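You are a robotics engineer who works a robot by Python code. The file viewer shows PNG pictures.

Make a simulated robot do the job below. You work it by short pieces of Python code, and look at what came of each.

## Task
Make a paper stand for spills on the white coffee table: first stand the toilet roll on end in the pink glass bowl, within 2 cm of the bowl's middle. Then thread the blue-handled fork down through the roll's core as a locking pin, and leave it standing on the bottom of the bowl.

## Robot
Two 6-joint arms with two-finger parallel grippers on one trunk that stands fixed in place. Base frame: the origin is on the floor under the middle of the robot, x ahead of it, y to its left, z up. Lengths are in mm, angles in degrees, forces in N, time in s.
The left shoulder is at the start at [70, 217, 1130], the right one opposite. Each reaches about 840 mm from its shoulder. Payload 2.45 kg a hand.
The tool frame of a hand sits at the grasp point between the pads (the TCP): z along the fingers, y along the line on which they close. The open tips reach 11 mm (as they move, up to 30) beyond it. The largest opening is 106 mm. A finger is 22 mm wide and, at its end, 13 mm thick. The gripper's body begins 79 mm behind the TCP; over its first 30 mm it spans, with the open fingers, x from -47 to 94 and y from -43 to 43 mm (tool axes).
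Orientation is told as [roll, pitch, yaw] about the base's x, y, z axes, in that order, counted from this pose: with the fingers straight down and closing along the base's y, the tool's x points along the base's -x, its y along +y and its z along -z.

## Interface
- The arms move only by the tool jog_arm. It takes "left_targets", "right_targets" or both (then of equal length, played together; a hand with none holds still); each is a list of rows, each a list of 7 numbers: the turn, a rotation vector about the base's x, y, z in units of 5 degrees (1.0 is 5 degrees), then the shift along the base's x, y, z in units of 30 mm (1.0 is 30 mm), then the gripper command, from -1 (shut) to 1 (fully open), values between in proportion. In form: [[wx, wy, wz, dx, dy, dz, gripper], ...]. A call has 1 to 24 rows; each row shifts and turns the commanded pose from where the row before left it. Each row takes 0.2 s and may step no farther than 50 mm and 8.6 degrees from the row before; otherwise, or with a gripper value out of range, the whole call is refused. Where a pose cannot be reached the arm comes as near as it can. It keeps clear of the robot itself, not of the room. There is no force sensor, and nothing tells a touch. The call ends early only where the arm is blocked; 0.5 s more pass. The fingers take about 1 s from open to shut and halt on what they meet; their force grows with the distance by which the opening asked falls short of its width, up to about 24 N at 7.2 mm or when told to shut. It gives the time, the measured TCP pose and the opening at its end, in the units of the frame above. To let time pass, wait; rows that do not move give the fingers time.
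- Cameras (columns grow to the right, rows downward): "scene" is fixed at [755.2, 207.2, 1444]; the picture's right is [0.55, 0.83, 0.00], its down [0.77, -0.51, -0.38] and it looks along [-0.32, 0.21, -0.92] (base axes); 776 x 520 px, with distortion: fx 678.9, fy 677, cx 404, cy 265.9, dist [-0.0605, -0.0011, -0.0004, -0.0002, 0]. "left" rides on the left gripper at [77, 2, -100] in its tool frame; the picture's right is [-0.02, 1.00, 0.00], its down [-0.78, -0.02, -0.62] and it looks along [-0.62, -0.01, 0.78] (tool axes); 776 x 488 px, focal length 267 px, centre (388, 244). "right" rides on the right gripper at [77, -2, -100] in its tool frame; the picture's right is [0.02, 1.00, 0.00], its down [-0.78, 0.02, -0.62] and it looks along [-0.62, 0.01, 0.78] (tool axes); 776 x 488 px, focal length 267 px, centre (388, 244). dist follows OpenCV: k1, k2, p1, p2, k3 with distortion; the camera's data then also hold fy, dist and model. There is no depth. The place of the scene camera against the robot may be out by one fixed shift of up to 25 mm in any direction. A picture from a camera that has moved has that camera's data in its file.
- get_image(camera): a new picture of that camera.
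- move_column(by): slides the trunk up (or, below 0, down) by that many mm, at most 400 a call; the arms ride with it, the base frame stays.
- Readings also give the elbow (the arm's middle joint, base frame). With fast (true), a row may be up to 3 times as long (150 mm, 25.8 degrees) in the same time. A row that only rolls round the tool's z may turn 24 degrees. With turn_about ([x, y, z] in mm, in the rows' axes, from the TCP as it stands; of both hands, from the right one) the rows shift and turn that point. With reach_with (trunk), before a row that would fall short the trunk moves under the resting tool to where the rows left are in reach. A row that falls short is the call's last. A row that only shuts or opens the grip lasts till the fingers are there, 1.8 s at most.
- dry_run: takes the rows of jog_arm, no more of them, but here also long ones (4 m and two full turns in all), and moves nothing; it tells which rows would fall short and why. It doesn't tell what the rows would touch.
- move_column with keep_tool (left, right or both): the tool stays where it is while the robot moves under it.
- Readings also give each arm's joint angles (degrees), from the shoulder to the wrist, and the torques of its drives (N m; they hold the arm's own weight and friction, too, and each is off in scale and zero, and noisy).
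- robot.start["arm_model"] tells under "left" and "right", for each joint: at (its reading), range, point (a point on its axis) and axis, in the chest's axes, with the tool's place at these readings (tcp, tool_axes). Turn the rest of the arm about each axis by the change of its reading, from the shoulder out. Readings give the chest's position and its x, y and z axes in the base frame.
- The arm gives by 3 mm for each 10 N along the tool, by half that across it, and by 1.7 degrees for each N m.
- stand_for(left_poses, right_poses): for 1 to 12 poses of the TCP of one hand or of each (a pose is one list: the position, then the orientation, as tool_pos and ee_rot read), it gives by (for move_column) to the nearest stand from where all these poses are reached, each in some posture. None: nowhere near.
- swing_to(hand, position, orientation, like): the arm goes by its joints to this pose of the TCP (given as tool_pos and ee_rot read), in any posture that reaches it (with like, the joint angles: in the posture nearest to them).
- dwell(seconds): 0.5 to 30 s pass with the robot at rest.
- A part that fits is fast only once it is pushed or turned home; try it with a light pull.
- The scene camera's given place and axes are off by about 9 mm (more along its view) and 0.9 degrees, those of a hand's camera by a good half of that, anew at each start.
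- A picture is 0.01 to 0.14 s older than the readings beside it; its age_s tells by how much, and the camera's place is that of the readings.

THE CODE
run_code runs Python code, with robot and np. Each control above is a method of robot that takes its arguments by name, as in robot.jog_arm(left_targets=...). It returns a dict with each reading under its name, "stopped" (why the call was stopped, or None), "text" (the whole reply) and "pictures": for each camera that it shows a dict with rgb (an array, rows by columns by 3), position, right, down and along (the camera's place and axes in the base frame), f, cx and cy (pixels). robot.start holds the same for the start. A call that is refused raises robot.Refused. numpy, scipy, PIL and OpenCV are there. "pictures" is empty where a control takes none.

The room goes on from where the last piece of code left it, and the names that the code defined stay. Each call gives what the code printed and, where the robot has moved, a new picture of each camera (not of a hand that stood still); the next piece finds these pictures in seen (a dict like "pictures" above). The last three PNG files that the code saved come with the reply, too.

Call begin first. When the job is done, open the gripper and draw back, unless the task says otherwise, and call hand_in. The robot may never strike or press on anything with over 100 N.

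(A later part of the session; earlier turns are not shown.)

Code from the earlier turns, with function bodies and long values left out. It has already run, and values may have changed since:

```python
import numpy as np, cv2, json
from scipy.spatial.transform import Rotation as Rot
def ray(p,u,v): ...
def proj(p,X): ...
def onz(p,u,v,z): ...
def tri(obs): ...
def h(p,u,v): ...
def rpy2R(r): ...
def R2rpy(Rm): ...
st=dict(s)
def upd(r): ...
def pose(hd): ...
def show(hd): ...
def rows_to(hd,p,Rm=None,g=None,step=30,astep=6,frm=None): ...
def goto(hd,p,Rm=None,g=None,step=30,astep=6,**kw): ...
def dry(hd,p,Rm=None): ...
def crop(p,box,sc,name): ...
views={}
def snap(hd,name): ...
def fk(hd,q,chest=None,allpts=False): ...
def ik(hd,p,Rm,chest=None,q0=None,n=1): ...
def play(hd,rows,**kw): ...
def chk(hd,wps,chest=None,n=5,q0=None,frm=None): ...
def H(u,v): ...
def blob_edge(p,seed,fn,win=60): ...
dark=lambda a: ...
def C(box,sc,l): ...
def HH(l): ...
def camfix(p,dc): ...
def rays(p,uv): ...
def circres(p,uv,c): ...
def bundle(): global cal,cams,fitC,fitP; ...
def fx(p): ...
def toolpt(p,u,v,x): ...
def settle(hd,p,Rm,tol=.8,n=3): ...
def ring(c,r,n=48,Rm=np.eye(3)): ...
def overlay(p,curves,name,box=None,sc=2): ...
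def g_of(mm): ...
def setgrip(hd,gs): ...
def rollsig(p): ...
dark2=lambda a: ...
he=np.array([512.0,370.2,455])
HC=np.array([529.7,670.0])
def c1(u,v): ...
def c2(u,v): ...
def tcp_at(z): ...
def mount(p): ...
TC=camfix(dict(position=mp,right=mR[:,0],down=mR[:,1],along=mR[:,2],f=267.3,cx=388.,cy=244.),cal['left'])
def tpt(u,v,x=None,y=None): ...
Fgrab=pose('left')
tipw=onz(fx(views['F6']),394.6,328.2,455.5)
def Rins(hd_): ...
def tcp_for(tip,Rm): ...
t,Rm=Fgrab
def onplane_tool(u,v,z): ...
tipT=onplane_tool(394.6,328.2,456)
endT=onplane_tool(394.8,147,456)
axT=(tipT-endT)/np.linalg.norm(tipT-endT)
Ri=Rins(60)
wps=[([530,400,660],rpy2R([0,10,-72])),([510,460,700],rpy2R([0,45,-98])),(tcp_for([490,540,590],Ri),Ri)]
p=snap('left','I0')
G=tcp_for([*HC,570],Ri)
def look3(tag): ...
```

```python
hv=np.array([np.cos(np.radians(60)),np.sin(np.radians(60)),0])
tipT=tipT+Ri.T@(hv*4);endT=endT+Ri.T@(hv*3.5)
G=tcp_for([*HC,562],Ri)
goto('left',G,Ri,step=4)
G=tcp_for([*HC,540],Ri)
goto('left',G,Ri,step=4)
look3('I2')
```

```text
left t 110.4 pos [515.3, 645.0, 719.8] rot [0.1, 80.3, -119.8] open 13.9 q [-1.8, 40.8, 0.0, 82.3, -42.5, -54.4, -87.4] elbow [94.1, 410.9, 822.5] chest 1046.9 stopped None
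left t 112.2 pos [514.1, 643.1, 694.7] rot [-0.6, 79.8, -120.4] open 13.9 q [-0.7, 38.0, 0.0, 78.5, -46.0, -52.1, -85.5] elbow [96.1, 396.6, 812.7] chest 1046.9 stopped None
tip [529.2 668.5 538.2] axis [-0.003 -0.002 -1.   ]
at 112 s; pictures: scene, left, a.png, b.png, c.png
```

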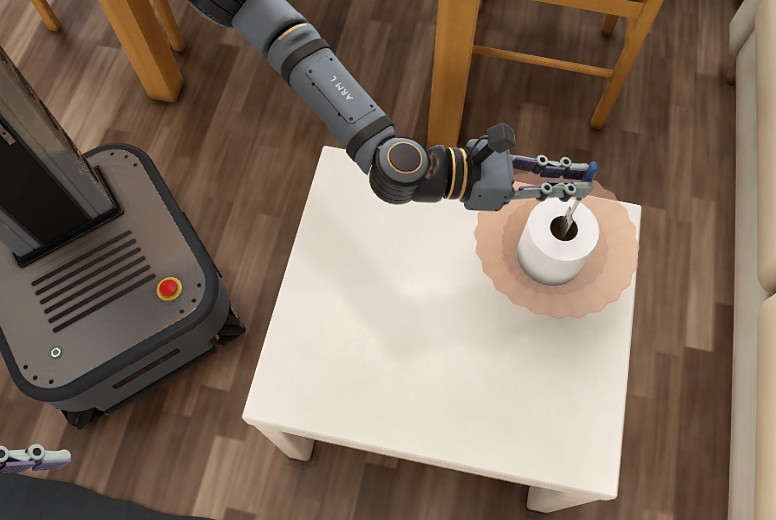

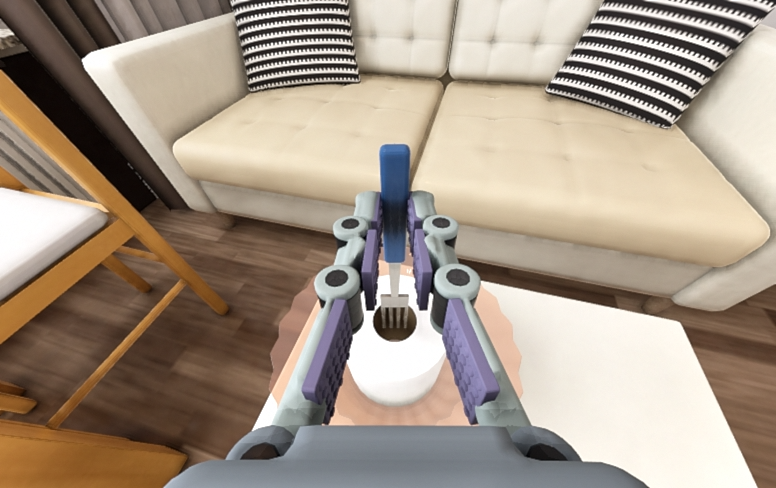

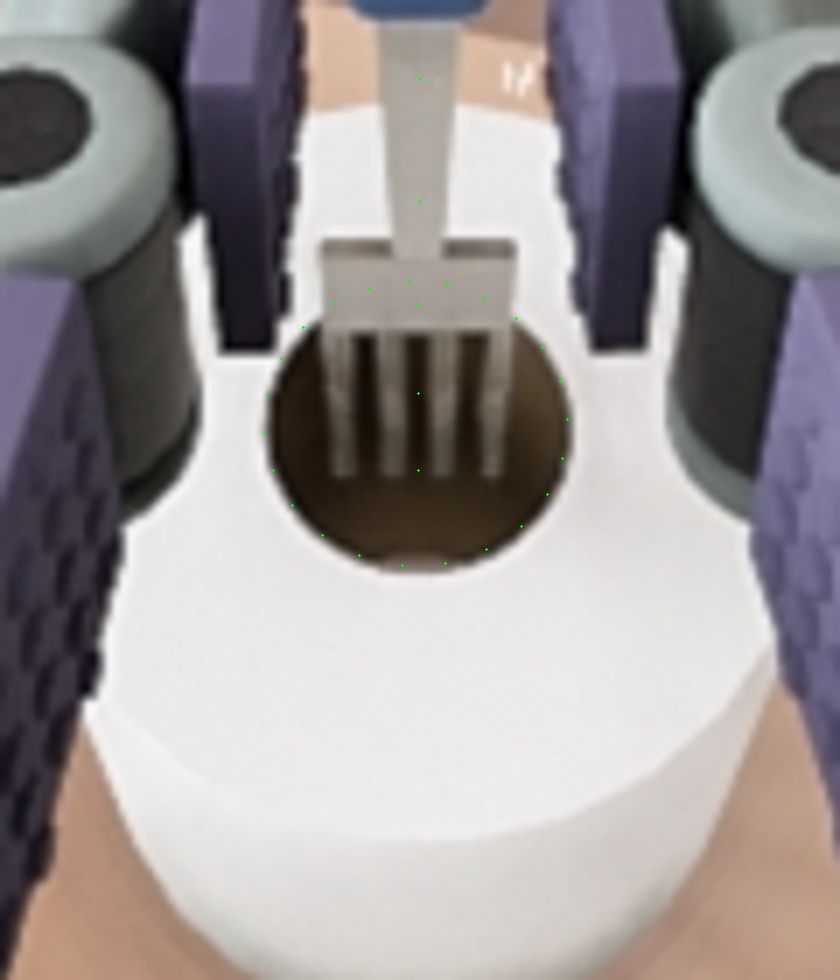

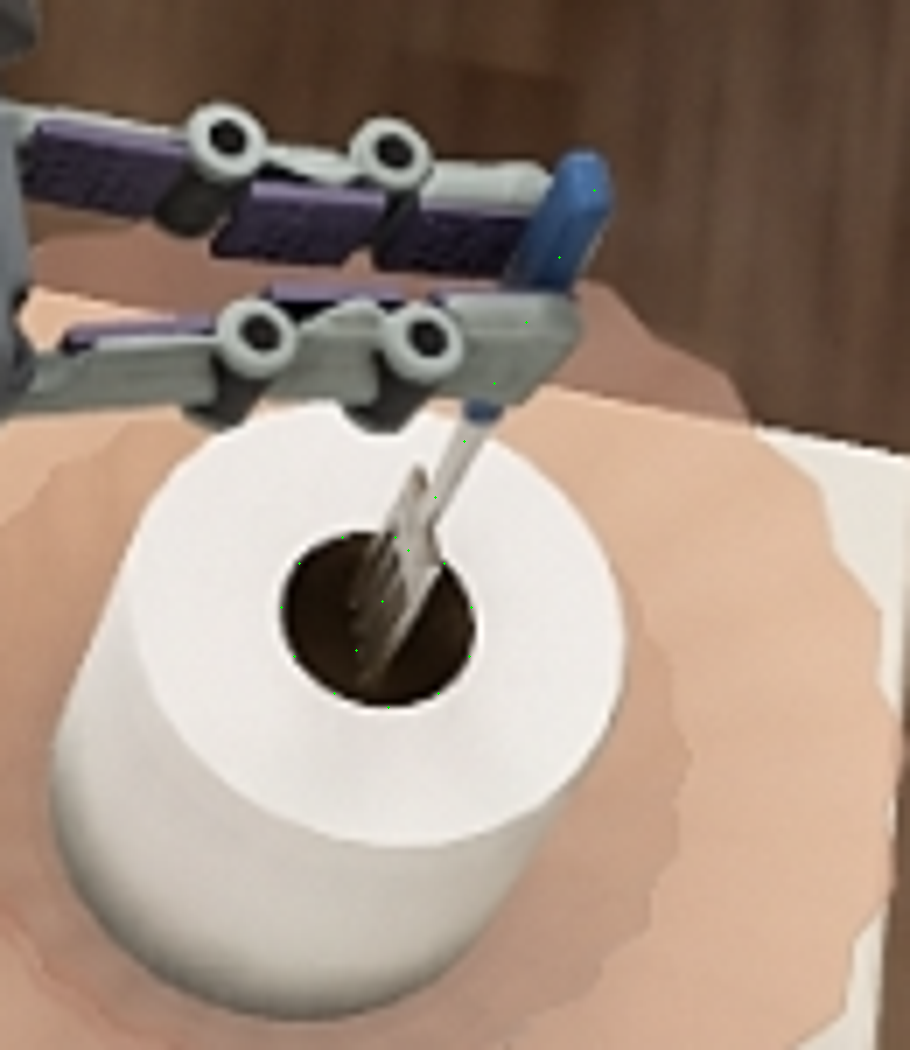

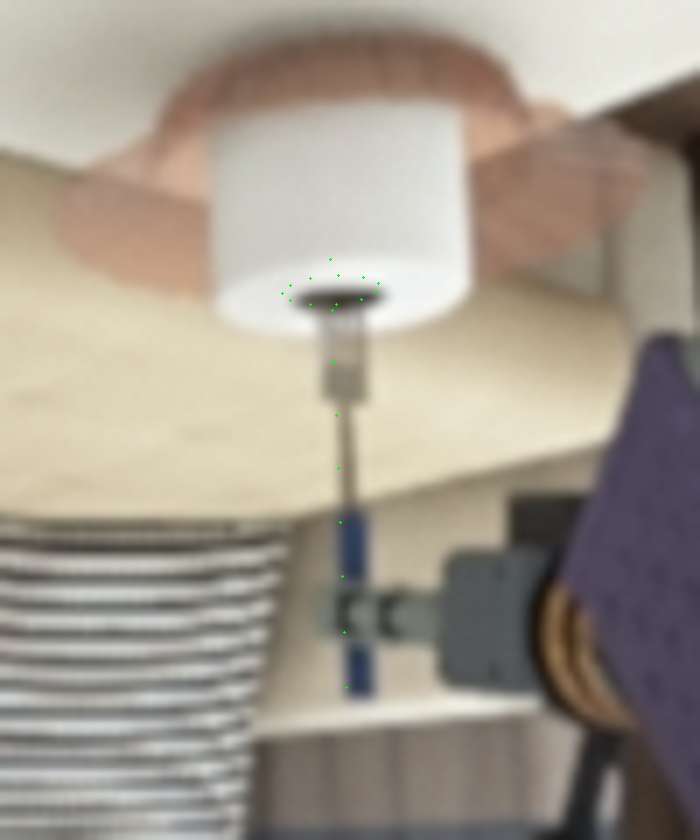

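```python
goto('left',tcp_for([*HC,500],Ri),Ri,step=6)
goto('left',tcp_for([*HC,465],Ri),Ri,step=5)
def forksig(p):
    a=p['rgb'].astype(float);b=a[...,2]-a[...,0]
    col=b[135:155,390:400].mean(1);th=(col[:4].mean()+col[-4:].mean())/2;i=np.argmax(col>th);top=135+i-1+(th-col[i-1])/(col[i]-col[i-1])
    col=b[252:270,391:398].mean(1);th=(col[:4].mean()+col[-4:].mean())/2;i=np.argmax(col<th);bot=252+i-1+(col[i-1]-th)/(col[i-1]-col[i])
    return round(float(top),2),round(float(bot),2)
look3('I3')
print(forksig(views['I1']),forksig(views['I2']),forksig(views['I3']),st['left_joint torques'])
```

```text
left t 114.0 pos [512.3, 645.2, 657.6] rot [2.2, 80.2, -118.4] open 13.9 q [1.5, 34.0, 0.0, 70.2, -55.0, -47.4, -78.3] elbow [104.1, 382.7, 802.3] chest 1046.9 stopped None
left t 116.1 pos [514.2, 646.8, 621.0] rot [-1.0, 80.0, -120.7] open 13.9 q [5.9, 30.0, 0.0, 59.8, -64.8, -44.2, -71.1] elbow [126.3, 364.4, 796.1] chest 1046.9 stopped None
tip [529.4 672.8 464.6] axis [-0.003  0.002 -1.   ]
(143.75, 262.23) (143.73, 262.19) (143.74, 262.58) [12.02, 7.78, -0.05, 7.35, -1.07, -0.37, -0.02]
at 116 s; pictures: scene, left, a.png, b.png, c.png
```

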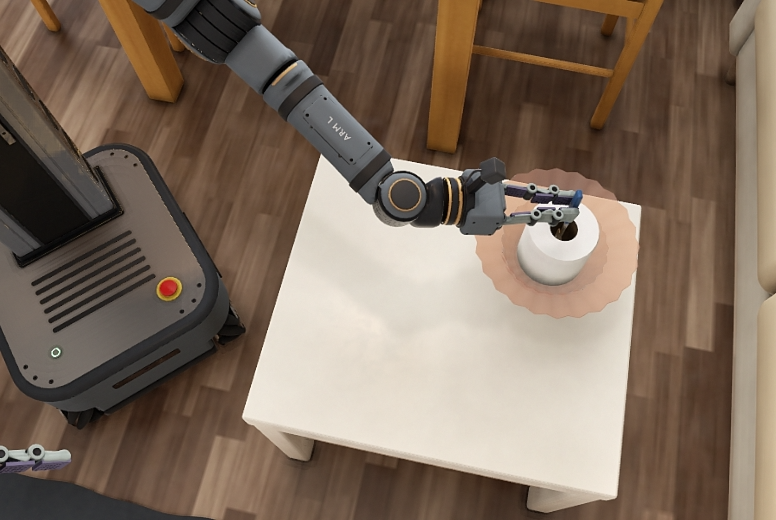

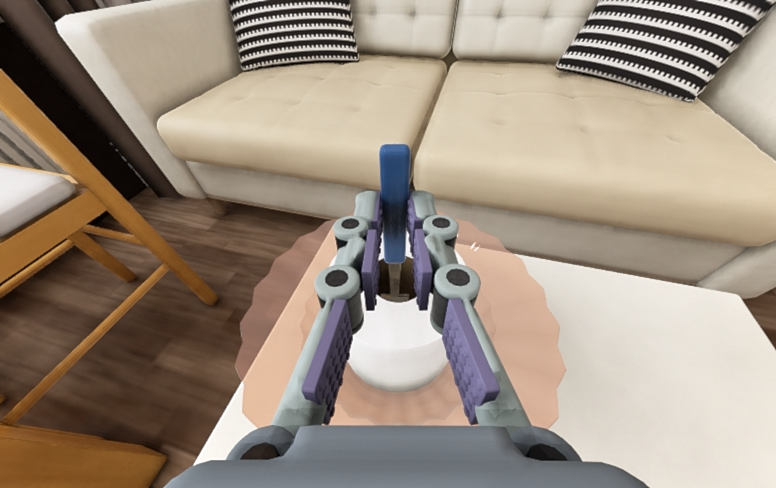

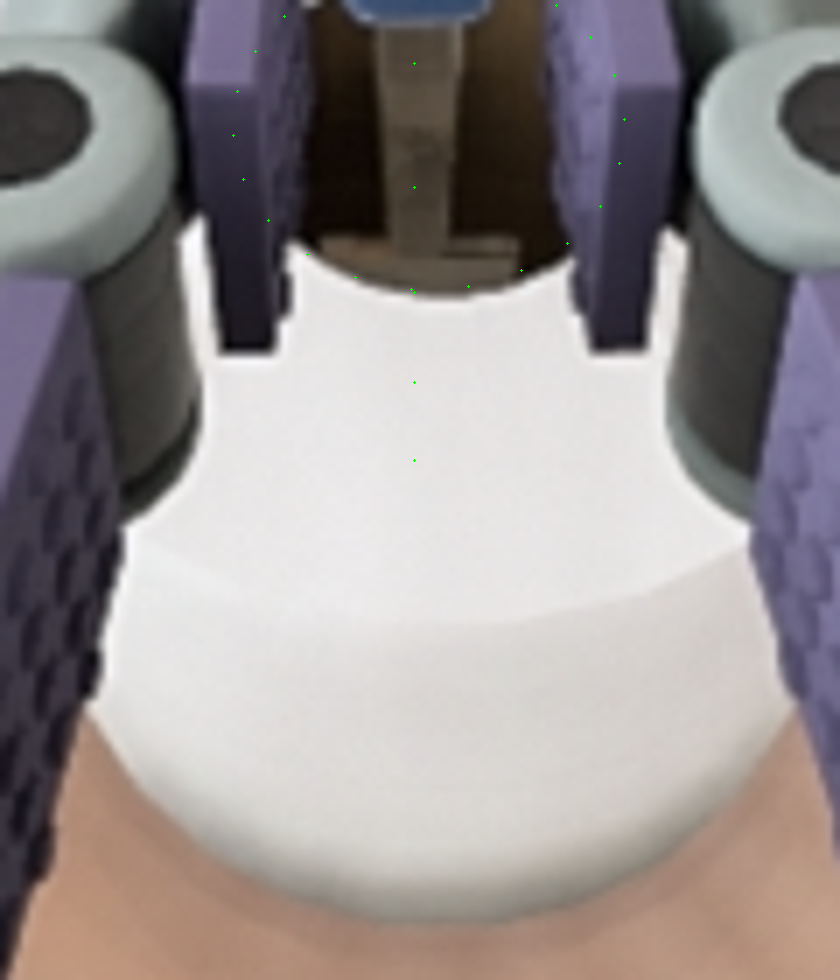

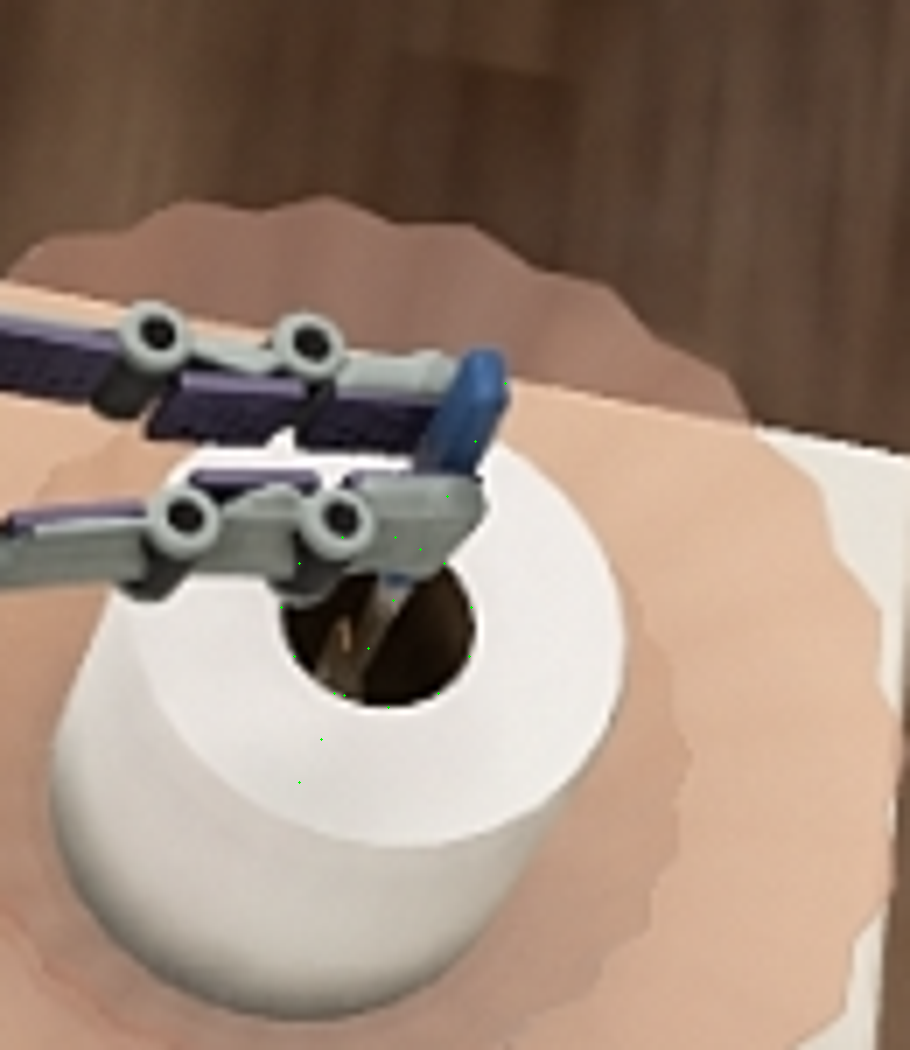

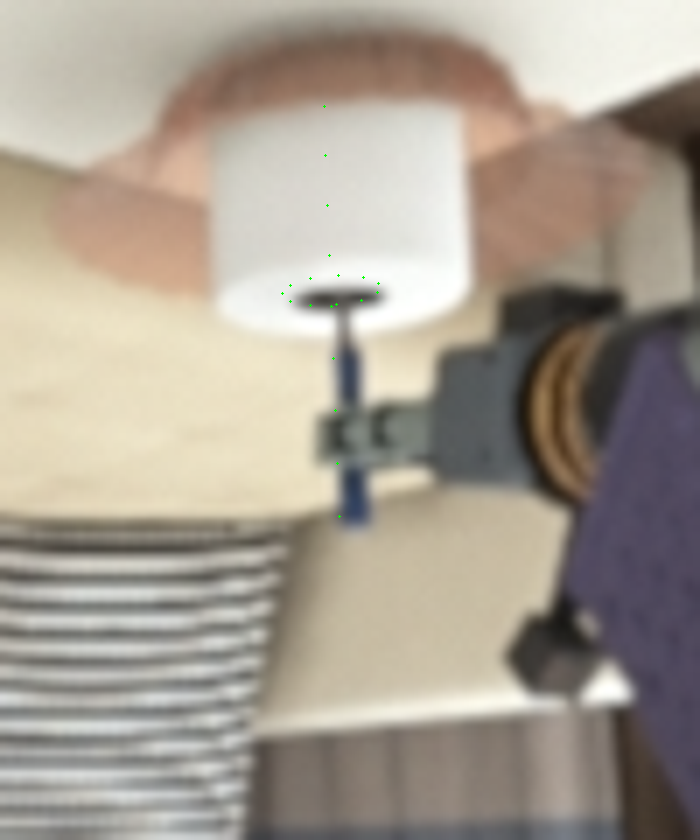

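```python
base=forksig(views['I3']);tq0=np.array(st['left_joint torques'])
play('left',rows_to('left',tcp_for([*HC,462],Ri),Ri))
for k in range(8):
    p=snap('left','Ix');sg=forksig(p);t,Rm=pose('left');tq=np.array(st['left_joint torques'])
    print((t+Rm@tipT),st['left_ee_rot'],st['left_opening'],tq.tolist(),sg)
    if abs(sg[0]-base[0])>0.5 or tq[4]-tq0[4]>0.45 or (t+Rm@tipT)[2]<448: break
    play('left',[[0,0,0,0,0,-1/30,-1]]*2)
```

```text
[529.6 669.3 462.4] [-1.0, 80.0, -120.7] 13.9 [11.3, 7.77, 0.3, 7.73, -1.1, -0.37, 0.0] (143.74, 262.62)
[529.8 670.2 460.5] [-1.0, 80.0, -120.9] 13.9 [11.77, 7.98, 0.08, 7.71, -0.99, -0.36, -0.01] (143.72, 262.62)
[529.4 669.9 458.1] [-0.7, 80.0, -120.6] 13.9 [11.99, 7.87, 0.01, 7.5, -1.12, -0.37, 0.05] (143.73, 262.64)
[530.1 669.9 456.6] [-0.7, 80.0, -120.5] 13.9 [11.84, 7.76, 0.27, 7.31, -0.96, -0.4, 0.0] (143.73, 262.59)
[530.  669.5 454.9] [-1.0, 80.0, -120.9] 13.9 [11.99, 7.87, 0.0, 7.53, -1.12, -0.39, 0.02] (143.71, 262.55)
[530.5 669.9 452.8] [-0.4, 80.3, -120.3] 13.9 [11.55, 7.27, 0.08, 7.46, -0.83, -0.49, -0.02] (143.73, 262.54)
[529.3 668.3 453.1] [-1.3, 80.4, -121.2] 13.9 [9.92, 5.96, 0.08, 5.74, -0.3, 0.07, 0.08] (143.69, 262.55)
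at 121 s; pictures: scene, left
```

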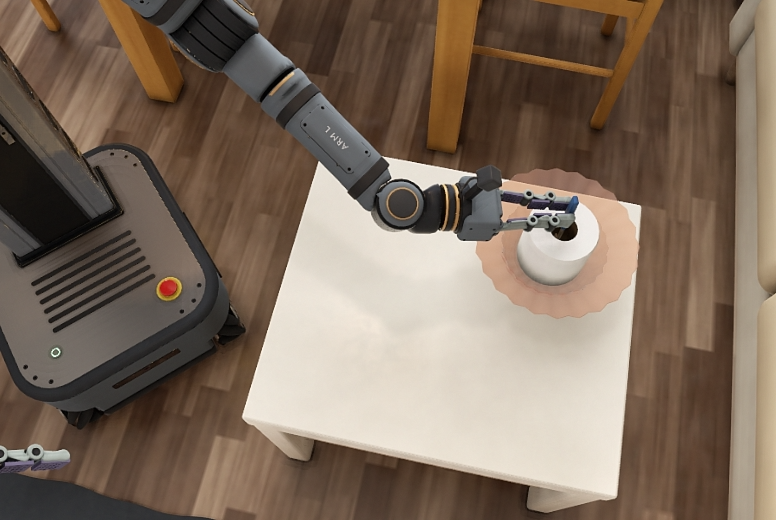

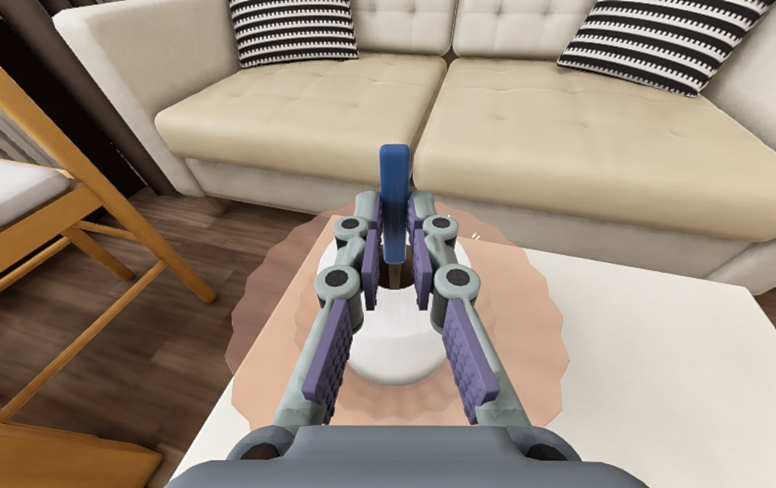

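```python
play('left',[[0,0,0,0,0,2.5/30,-1]]*2)
sv=np.array([-hv[1],hv[0],0])
Rl=Rot.from_rotvec(sv*np.radians(5)).as_matrix()@Ri
print('up axis',np.array2string(-(Rl@axT),precision=3))
tipgoal=np.r_[HC,457]+hv*8
G=tcp_for(tipgoal,Rl)
chk('left',[(G,Rl),(G-hv*90+[0,0,20],Rl)])
goto('left',G,Rl,step=3,astep=1)
tq0=np.array(st['left_joint torques'])
for k in range(7):
    p=snap('left','Ix');sg=forksig(p);t,Rm=pose('left');tq=np.array(st['left_joint torques'])
    print((t+Rm@tipT),st['left_ee_rot'],st['left_opening'],tq.tolist(),sg)
    if abs(sg[0]-base[0])>0.5 or tq[4]-tq0[4]>0.4 or (t+Rm@tipT)[2]<450: break
    play('left',[[0,0,0,0,0,-.75/30,-1]]*2)
look3('I4')
```

```text
up axis [0.044 0.075 0.996]
[524.8 663.2 615.4] [   0.   75. -120.] q [ 11.  31.   0.  54. -58. -39. -77.] err 0.0 margin 52 elbow [146. 371. 805.]
[479.8 585.2 635.4] [   0.   75. -120.] q [ -7.  30.   0.  82. -50. -54. -84.] err 0.0 margin 53 elbow [ 69. 367. 791.]
left t 123.9 pos [524.3, 665.2, 616.5] rot [1.3, 75.1, -118.6] open 13.9 q [9.7, 31.7, 0.0, 55.9, -56.6, -40.2, -76.9] elbow [140.2, 373.0, 804.5] chest 1049.0 stopped None
[534.1 678.8 458.1] [1.3, 75.1, -118.6] 13.9 [12.53, 8.87, 0.12, 7.46, -0.96, -0.17, 0.01] (143.72, 262.48)
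[534.2 676.9 456.5] [1.0, 75.1, -118.8] 13.9 [11.72, 8.27, 0.08, 7.39, -1.12, -0.33, 0.04] (143.72, 262.48)
[534.5 676.3 455.1] [0.8, 75.2, -119.0] 13.9 [12.55, 8.29, 0.05, 7.44, -1.09, -0.2, 0.03] (143.72, 262.42)
[534.2 675.7 454.2] [1.0, 75.3, -118.8] 13.9 [12.32, 8.18, 0.06, 7.39, -1.11, -0.21, 0.04] (143.69, 262.41)
[534.5 676.8 453.4] [0.9, 75.3, -119.0] 13.9 [12.3, 8.05, 0.07, 7.15, -1.02, -0.2, 0.03] (143.71, 262.38)
[534.9 676.8 453.3] [0.6, 75.4, -119.3] 13.9 [11.35, 7.32, 0.04, 6.35, -0.57, -0.06, 0.08] (143.69, 262.37)
[536.3 676.6 452.5] [0.9, 75.6, -119.1] 13.9 [8.58, 5.48, 0.15, 3.96, 0.26, 0.21, 0.05] (143.68, 262.39)
tip [536.3 676.6 452.5] axis [-0.035 -0.068 -0.997]
at 127 s; pictures: scene, left, a.png, b.png, c.png
```

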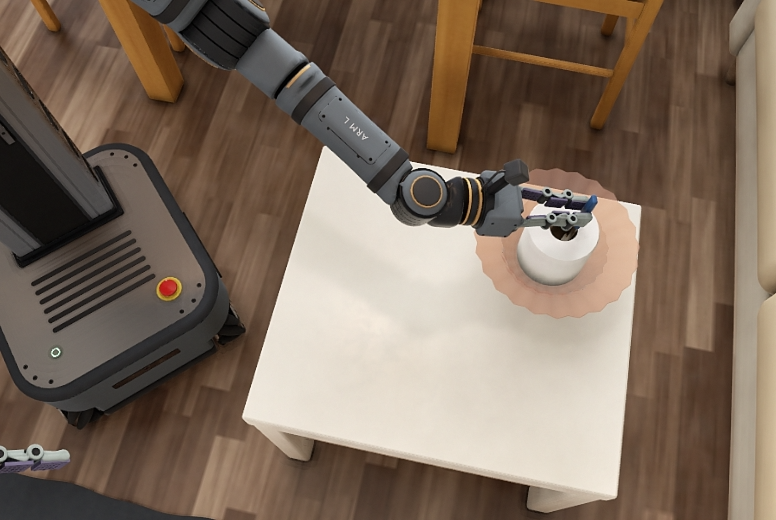

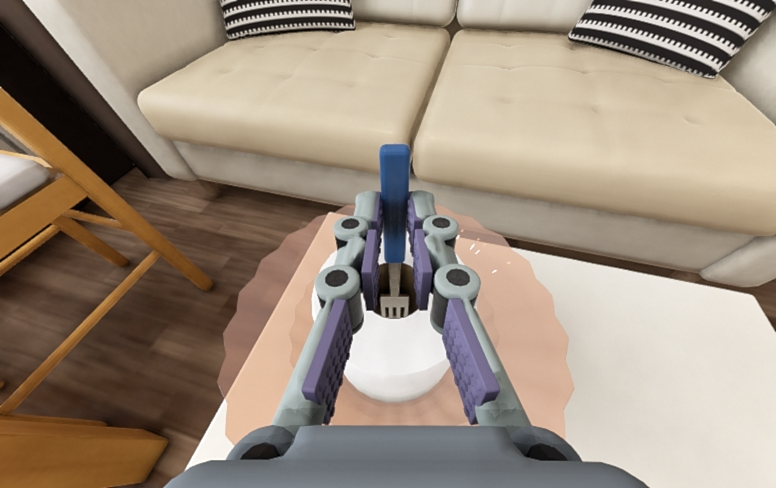

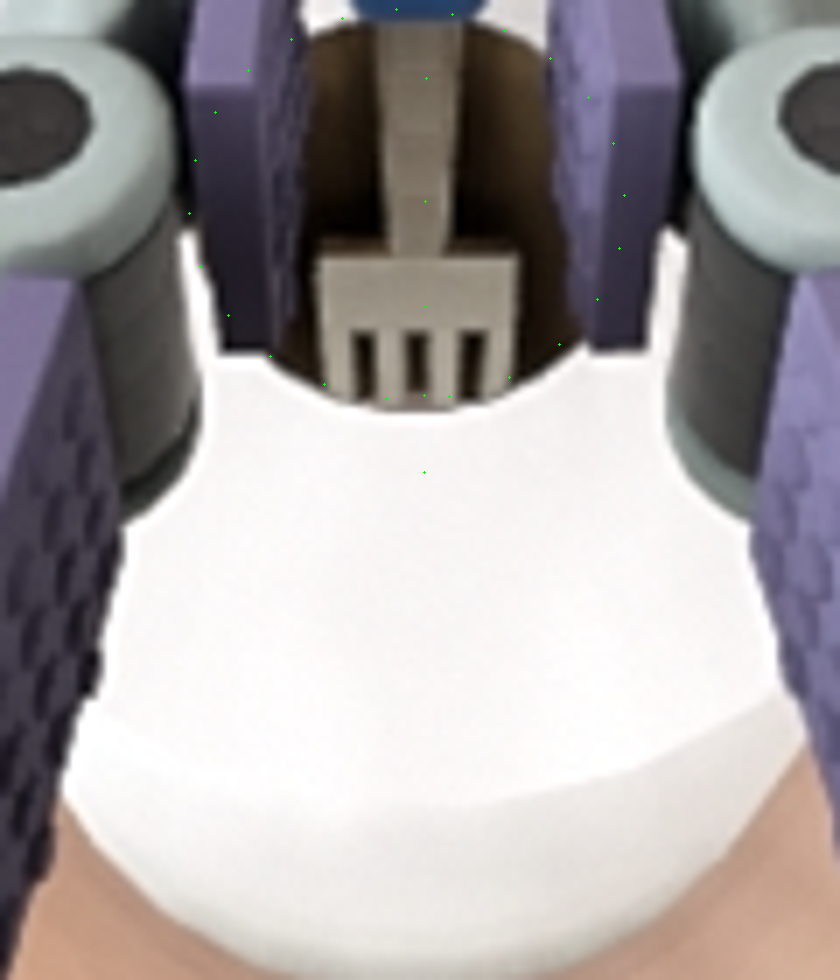

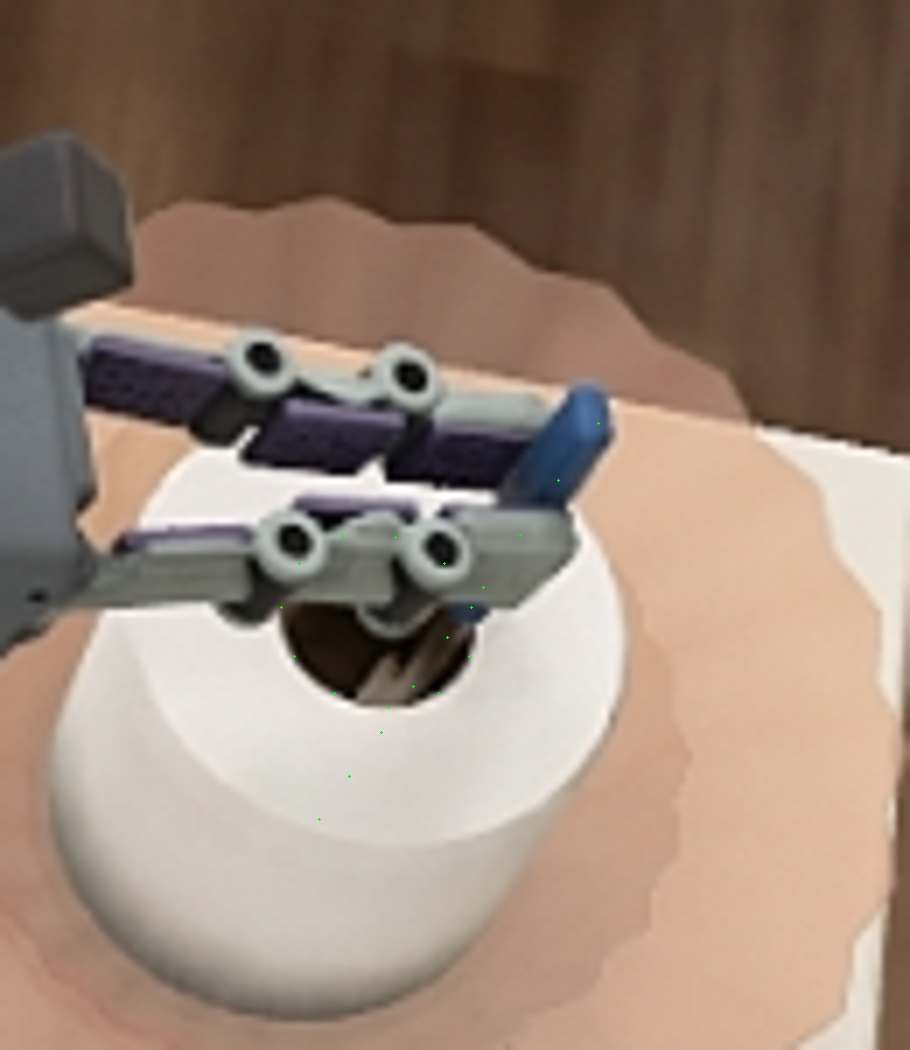

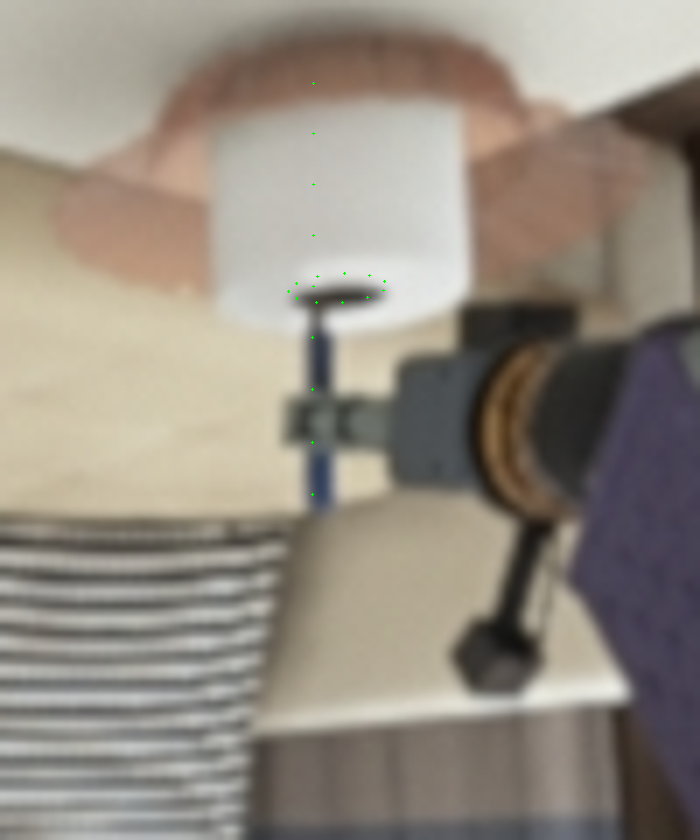

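```python
play('left',[[0,0,0,0,0,1.5/30,-1]]);print(st['left_joint torques'])
setgrip('left',[g_of(x) for x in(10,18,24,32,42,55,70,70)])
upd(robot.dwell(seconds=1))
look3('I5')
```

```text
[9.46, 6.53, 0.03, 6.04, -0.14, -0.03, 0.07]
left t 130.7 pos [527.3, 662.4, 609.8] rot [0.2, 75.3, -119.6] open 69.7 q [11.0, 30.7, 0.0, 53.2, -59.4, -39.5, -75.1] elbow [146.6, 369.4, 804.5] chest 1048.2 stopped None
tip [536.6 676.9 451.4] axis [-0.04  -0.071 -0.997]
at 132 s; pictures: scene, left, a.png, b.png, c.png
```

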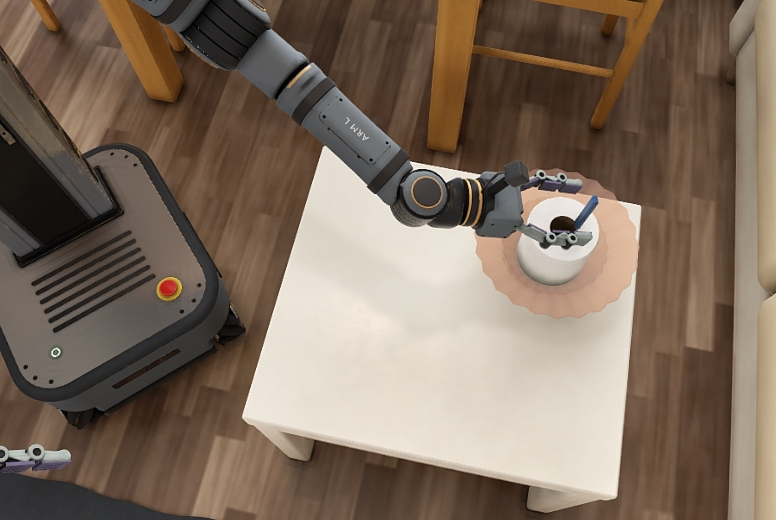

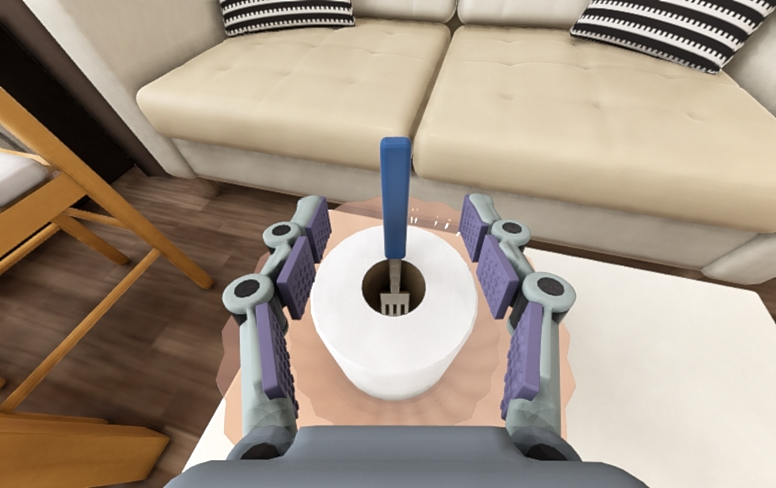

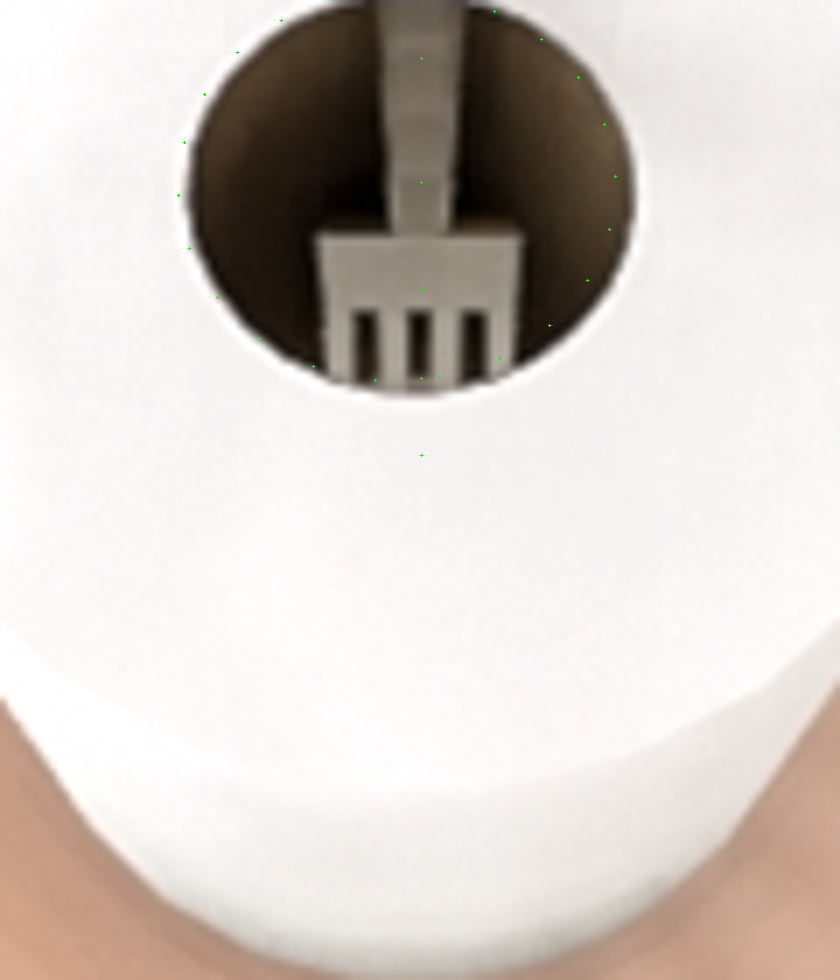

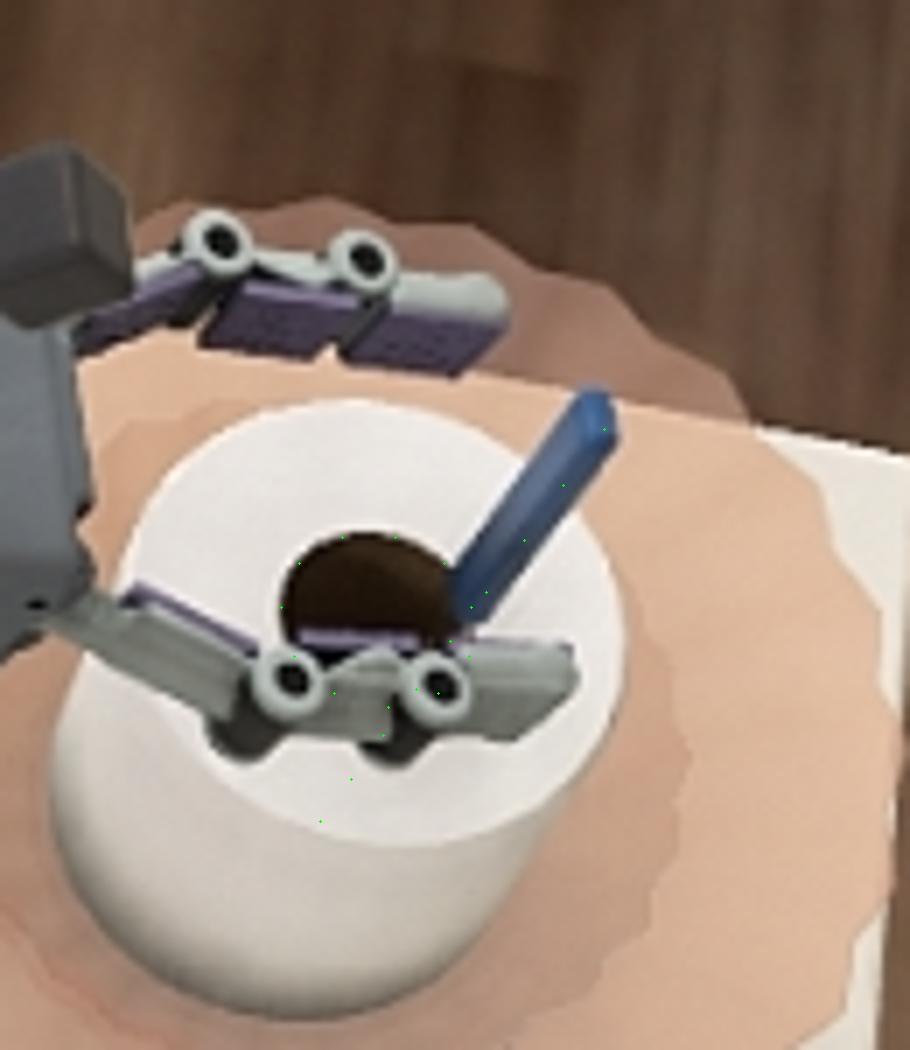

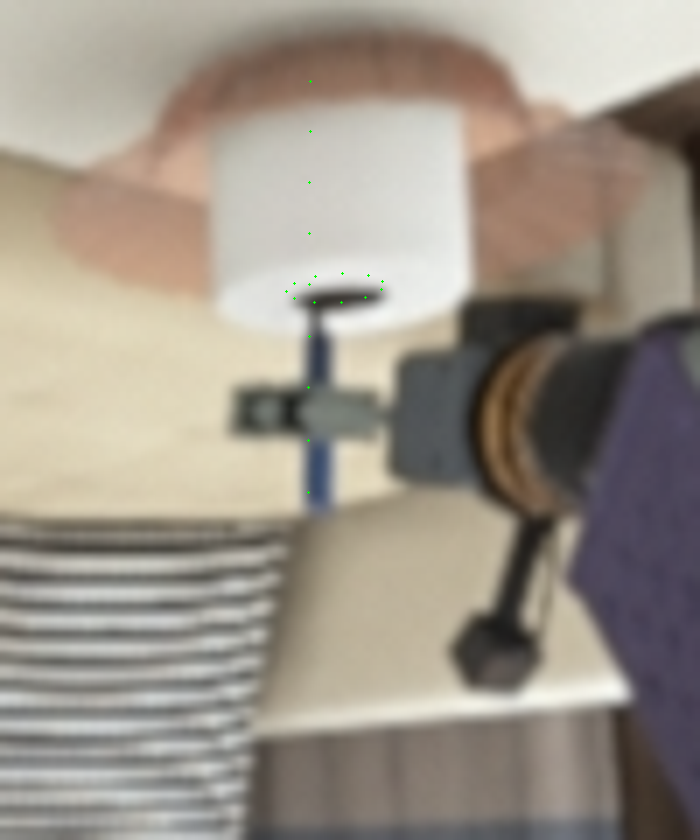

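```python
t,_=pose('left')
Ra=rpy2R([0,62,-120])
wps=[(t-hv*50+[0,0,15],Rl),(t-hv*70+[0,0,80],Rl),(np.r_[HC,710]-hv*15,Ra)]
chk('left',wps)
goto('left',*wps[0],step=8)
goto('left',*wps[1],g=1,step=15)
goto('left',*wps[2],step=12,astep=3)
p=snap('left','E1');crop(p,(290,180,490,400),5,'a.png')
```

```text
[502.3 619.1 624.7] [   0.   75. -120.] q [  0.  31.   0.  71. -52. -48. -82.] err 0.0 margin 54 elbow [101. 370. 793.]
[492.3 601.8 689.7] [   0.   75. -120.] q [ -7.  38.   0.  89. -39. -59. -90.] err 0.0 margin 55 elbow [ 71. 400. 812.]
[522.2 657.  710. ] [   0.   62. -120.] q [   3.   47.    0.   82.  -11.  -57. -106.] err 0.0 margin 55 elbow [109. 436. 849.]
left t 133.5 pos [500.6, 619.7, 623.9] rot [0.4, 74.8, -120.1] open 69.7 q [-0.7, 31.4, 0.0, 72.2, -50.9, -48.2, -81.9] elbow [96.8, 370.3, 790.3] chest 1048.2 stopped None
left t 135.1 pos [490.6, 601.1, 689.2] rot [0.1, 74.9, -119.7] open 105.6 q [-7.8, 38.3, 0.0, 90.1, -38.9, -59.4, -89.7] elbow [70.2, 402.4, 813.8] chest 1048.2 stopped None
left t 136.7 pos [521.2, 658.5, 710.0] rot [0.3, 61.9, -119.9] open 105.6 q [1.9, 48.3, 0.0, 82.5, -10.2, -57.2, -105.3] elbow [106.4, 438.8, 851.8] chest 1048.2 stopped None
at 137 s; pictures: scene, left, a.png
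```

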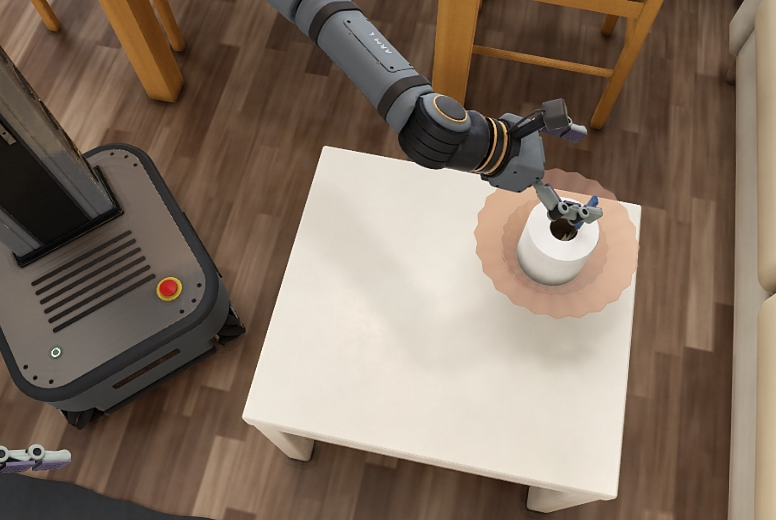

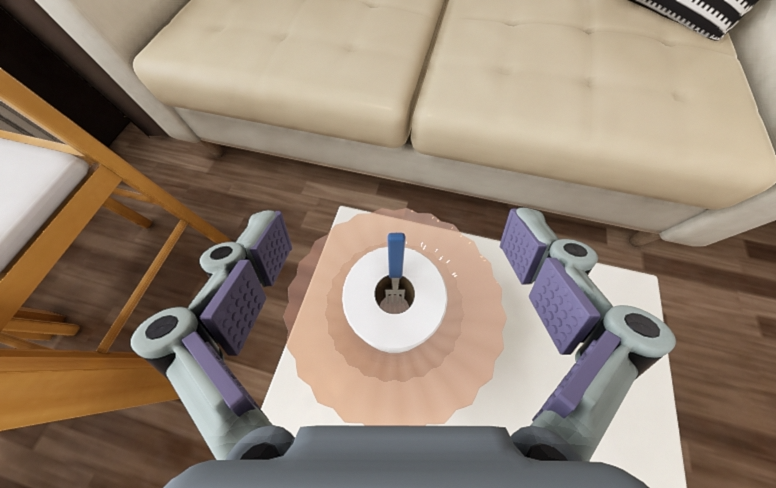

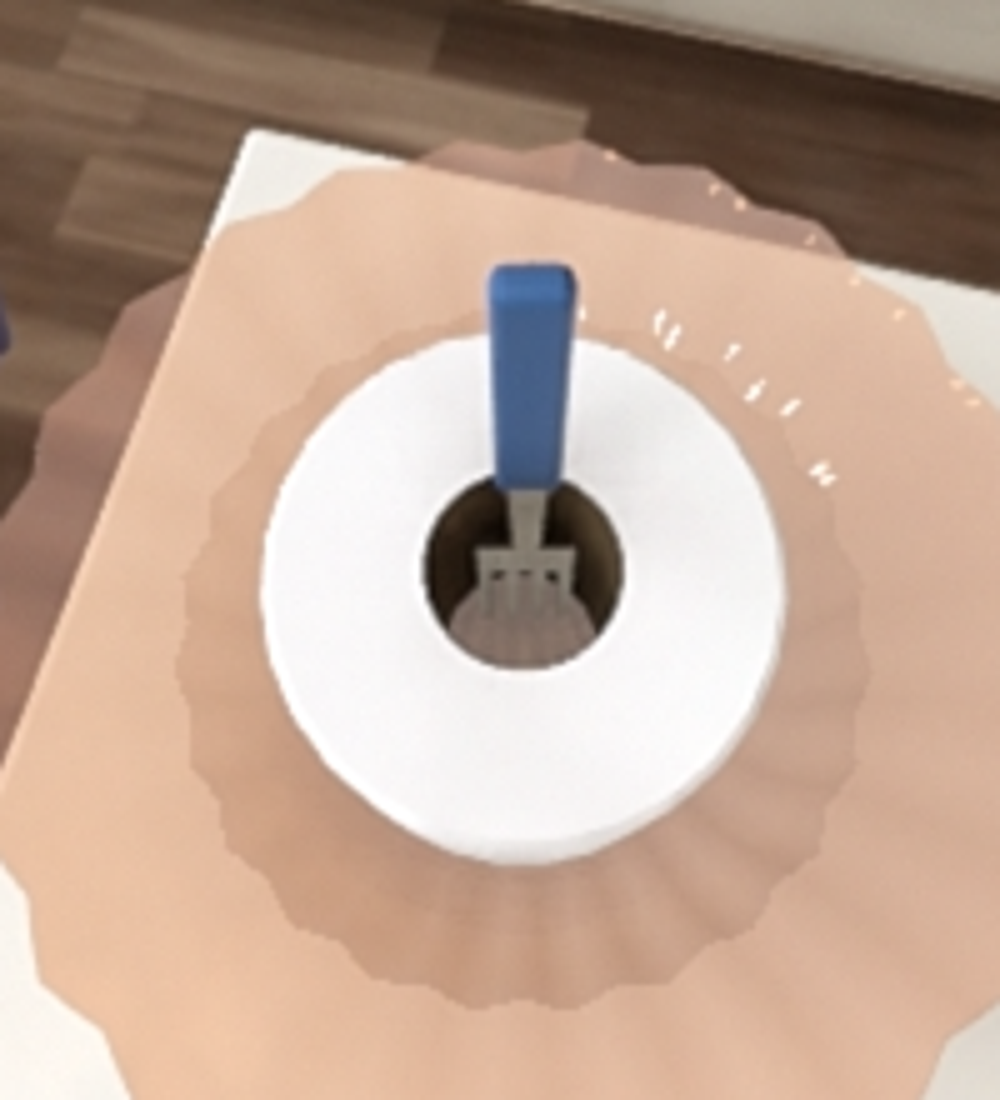

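```python
wps=[(np.r_[HC,730]-hv*190,rpy2R([0,65,-120]))]
chk('left',wps)
goto('left',*wps[0],step=15)
a=snap('left','E2')
upd(robot.dwell(seconds=6))
b=snap('left','E3')
sp=robot.get_image(camera='scene')['pictures']['scene'];sp['hand']='scene'
crop(a,(290,100,490,320),4,'a.png');crop(b,(290,100,490,320),4,'b.png')
overlay(sp,[ring([*HC,552],20.4,12),ring([528.5,669,513.7],127,40)],'c.png',(460,150,660,330),5)
```

```text
[434.7 505.5 730. ] [   0.   65. -120.] q [-20.  44.   0. 119. -24. -81. -96.] err 0.0 margin 25 elbow [ 25. 424. 837.]
left t 139.6 pos [436.5, 502.7, 732.2] rot [0.0, 65.0, -120.0] open 105.6 q [-19.5, 43.5, 0.0, 119.0, -24.0, -81.5, -96.4] elbow [27.6, 423.0, 834.4] chest 1047.6 stopped None
at 146 s; pictures: scene, left, a.png, b.png, c.png
```

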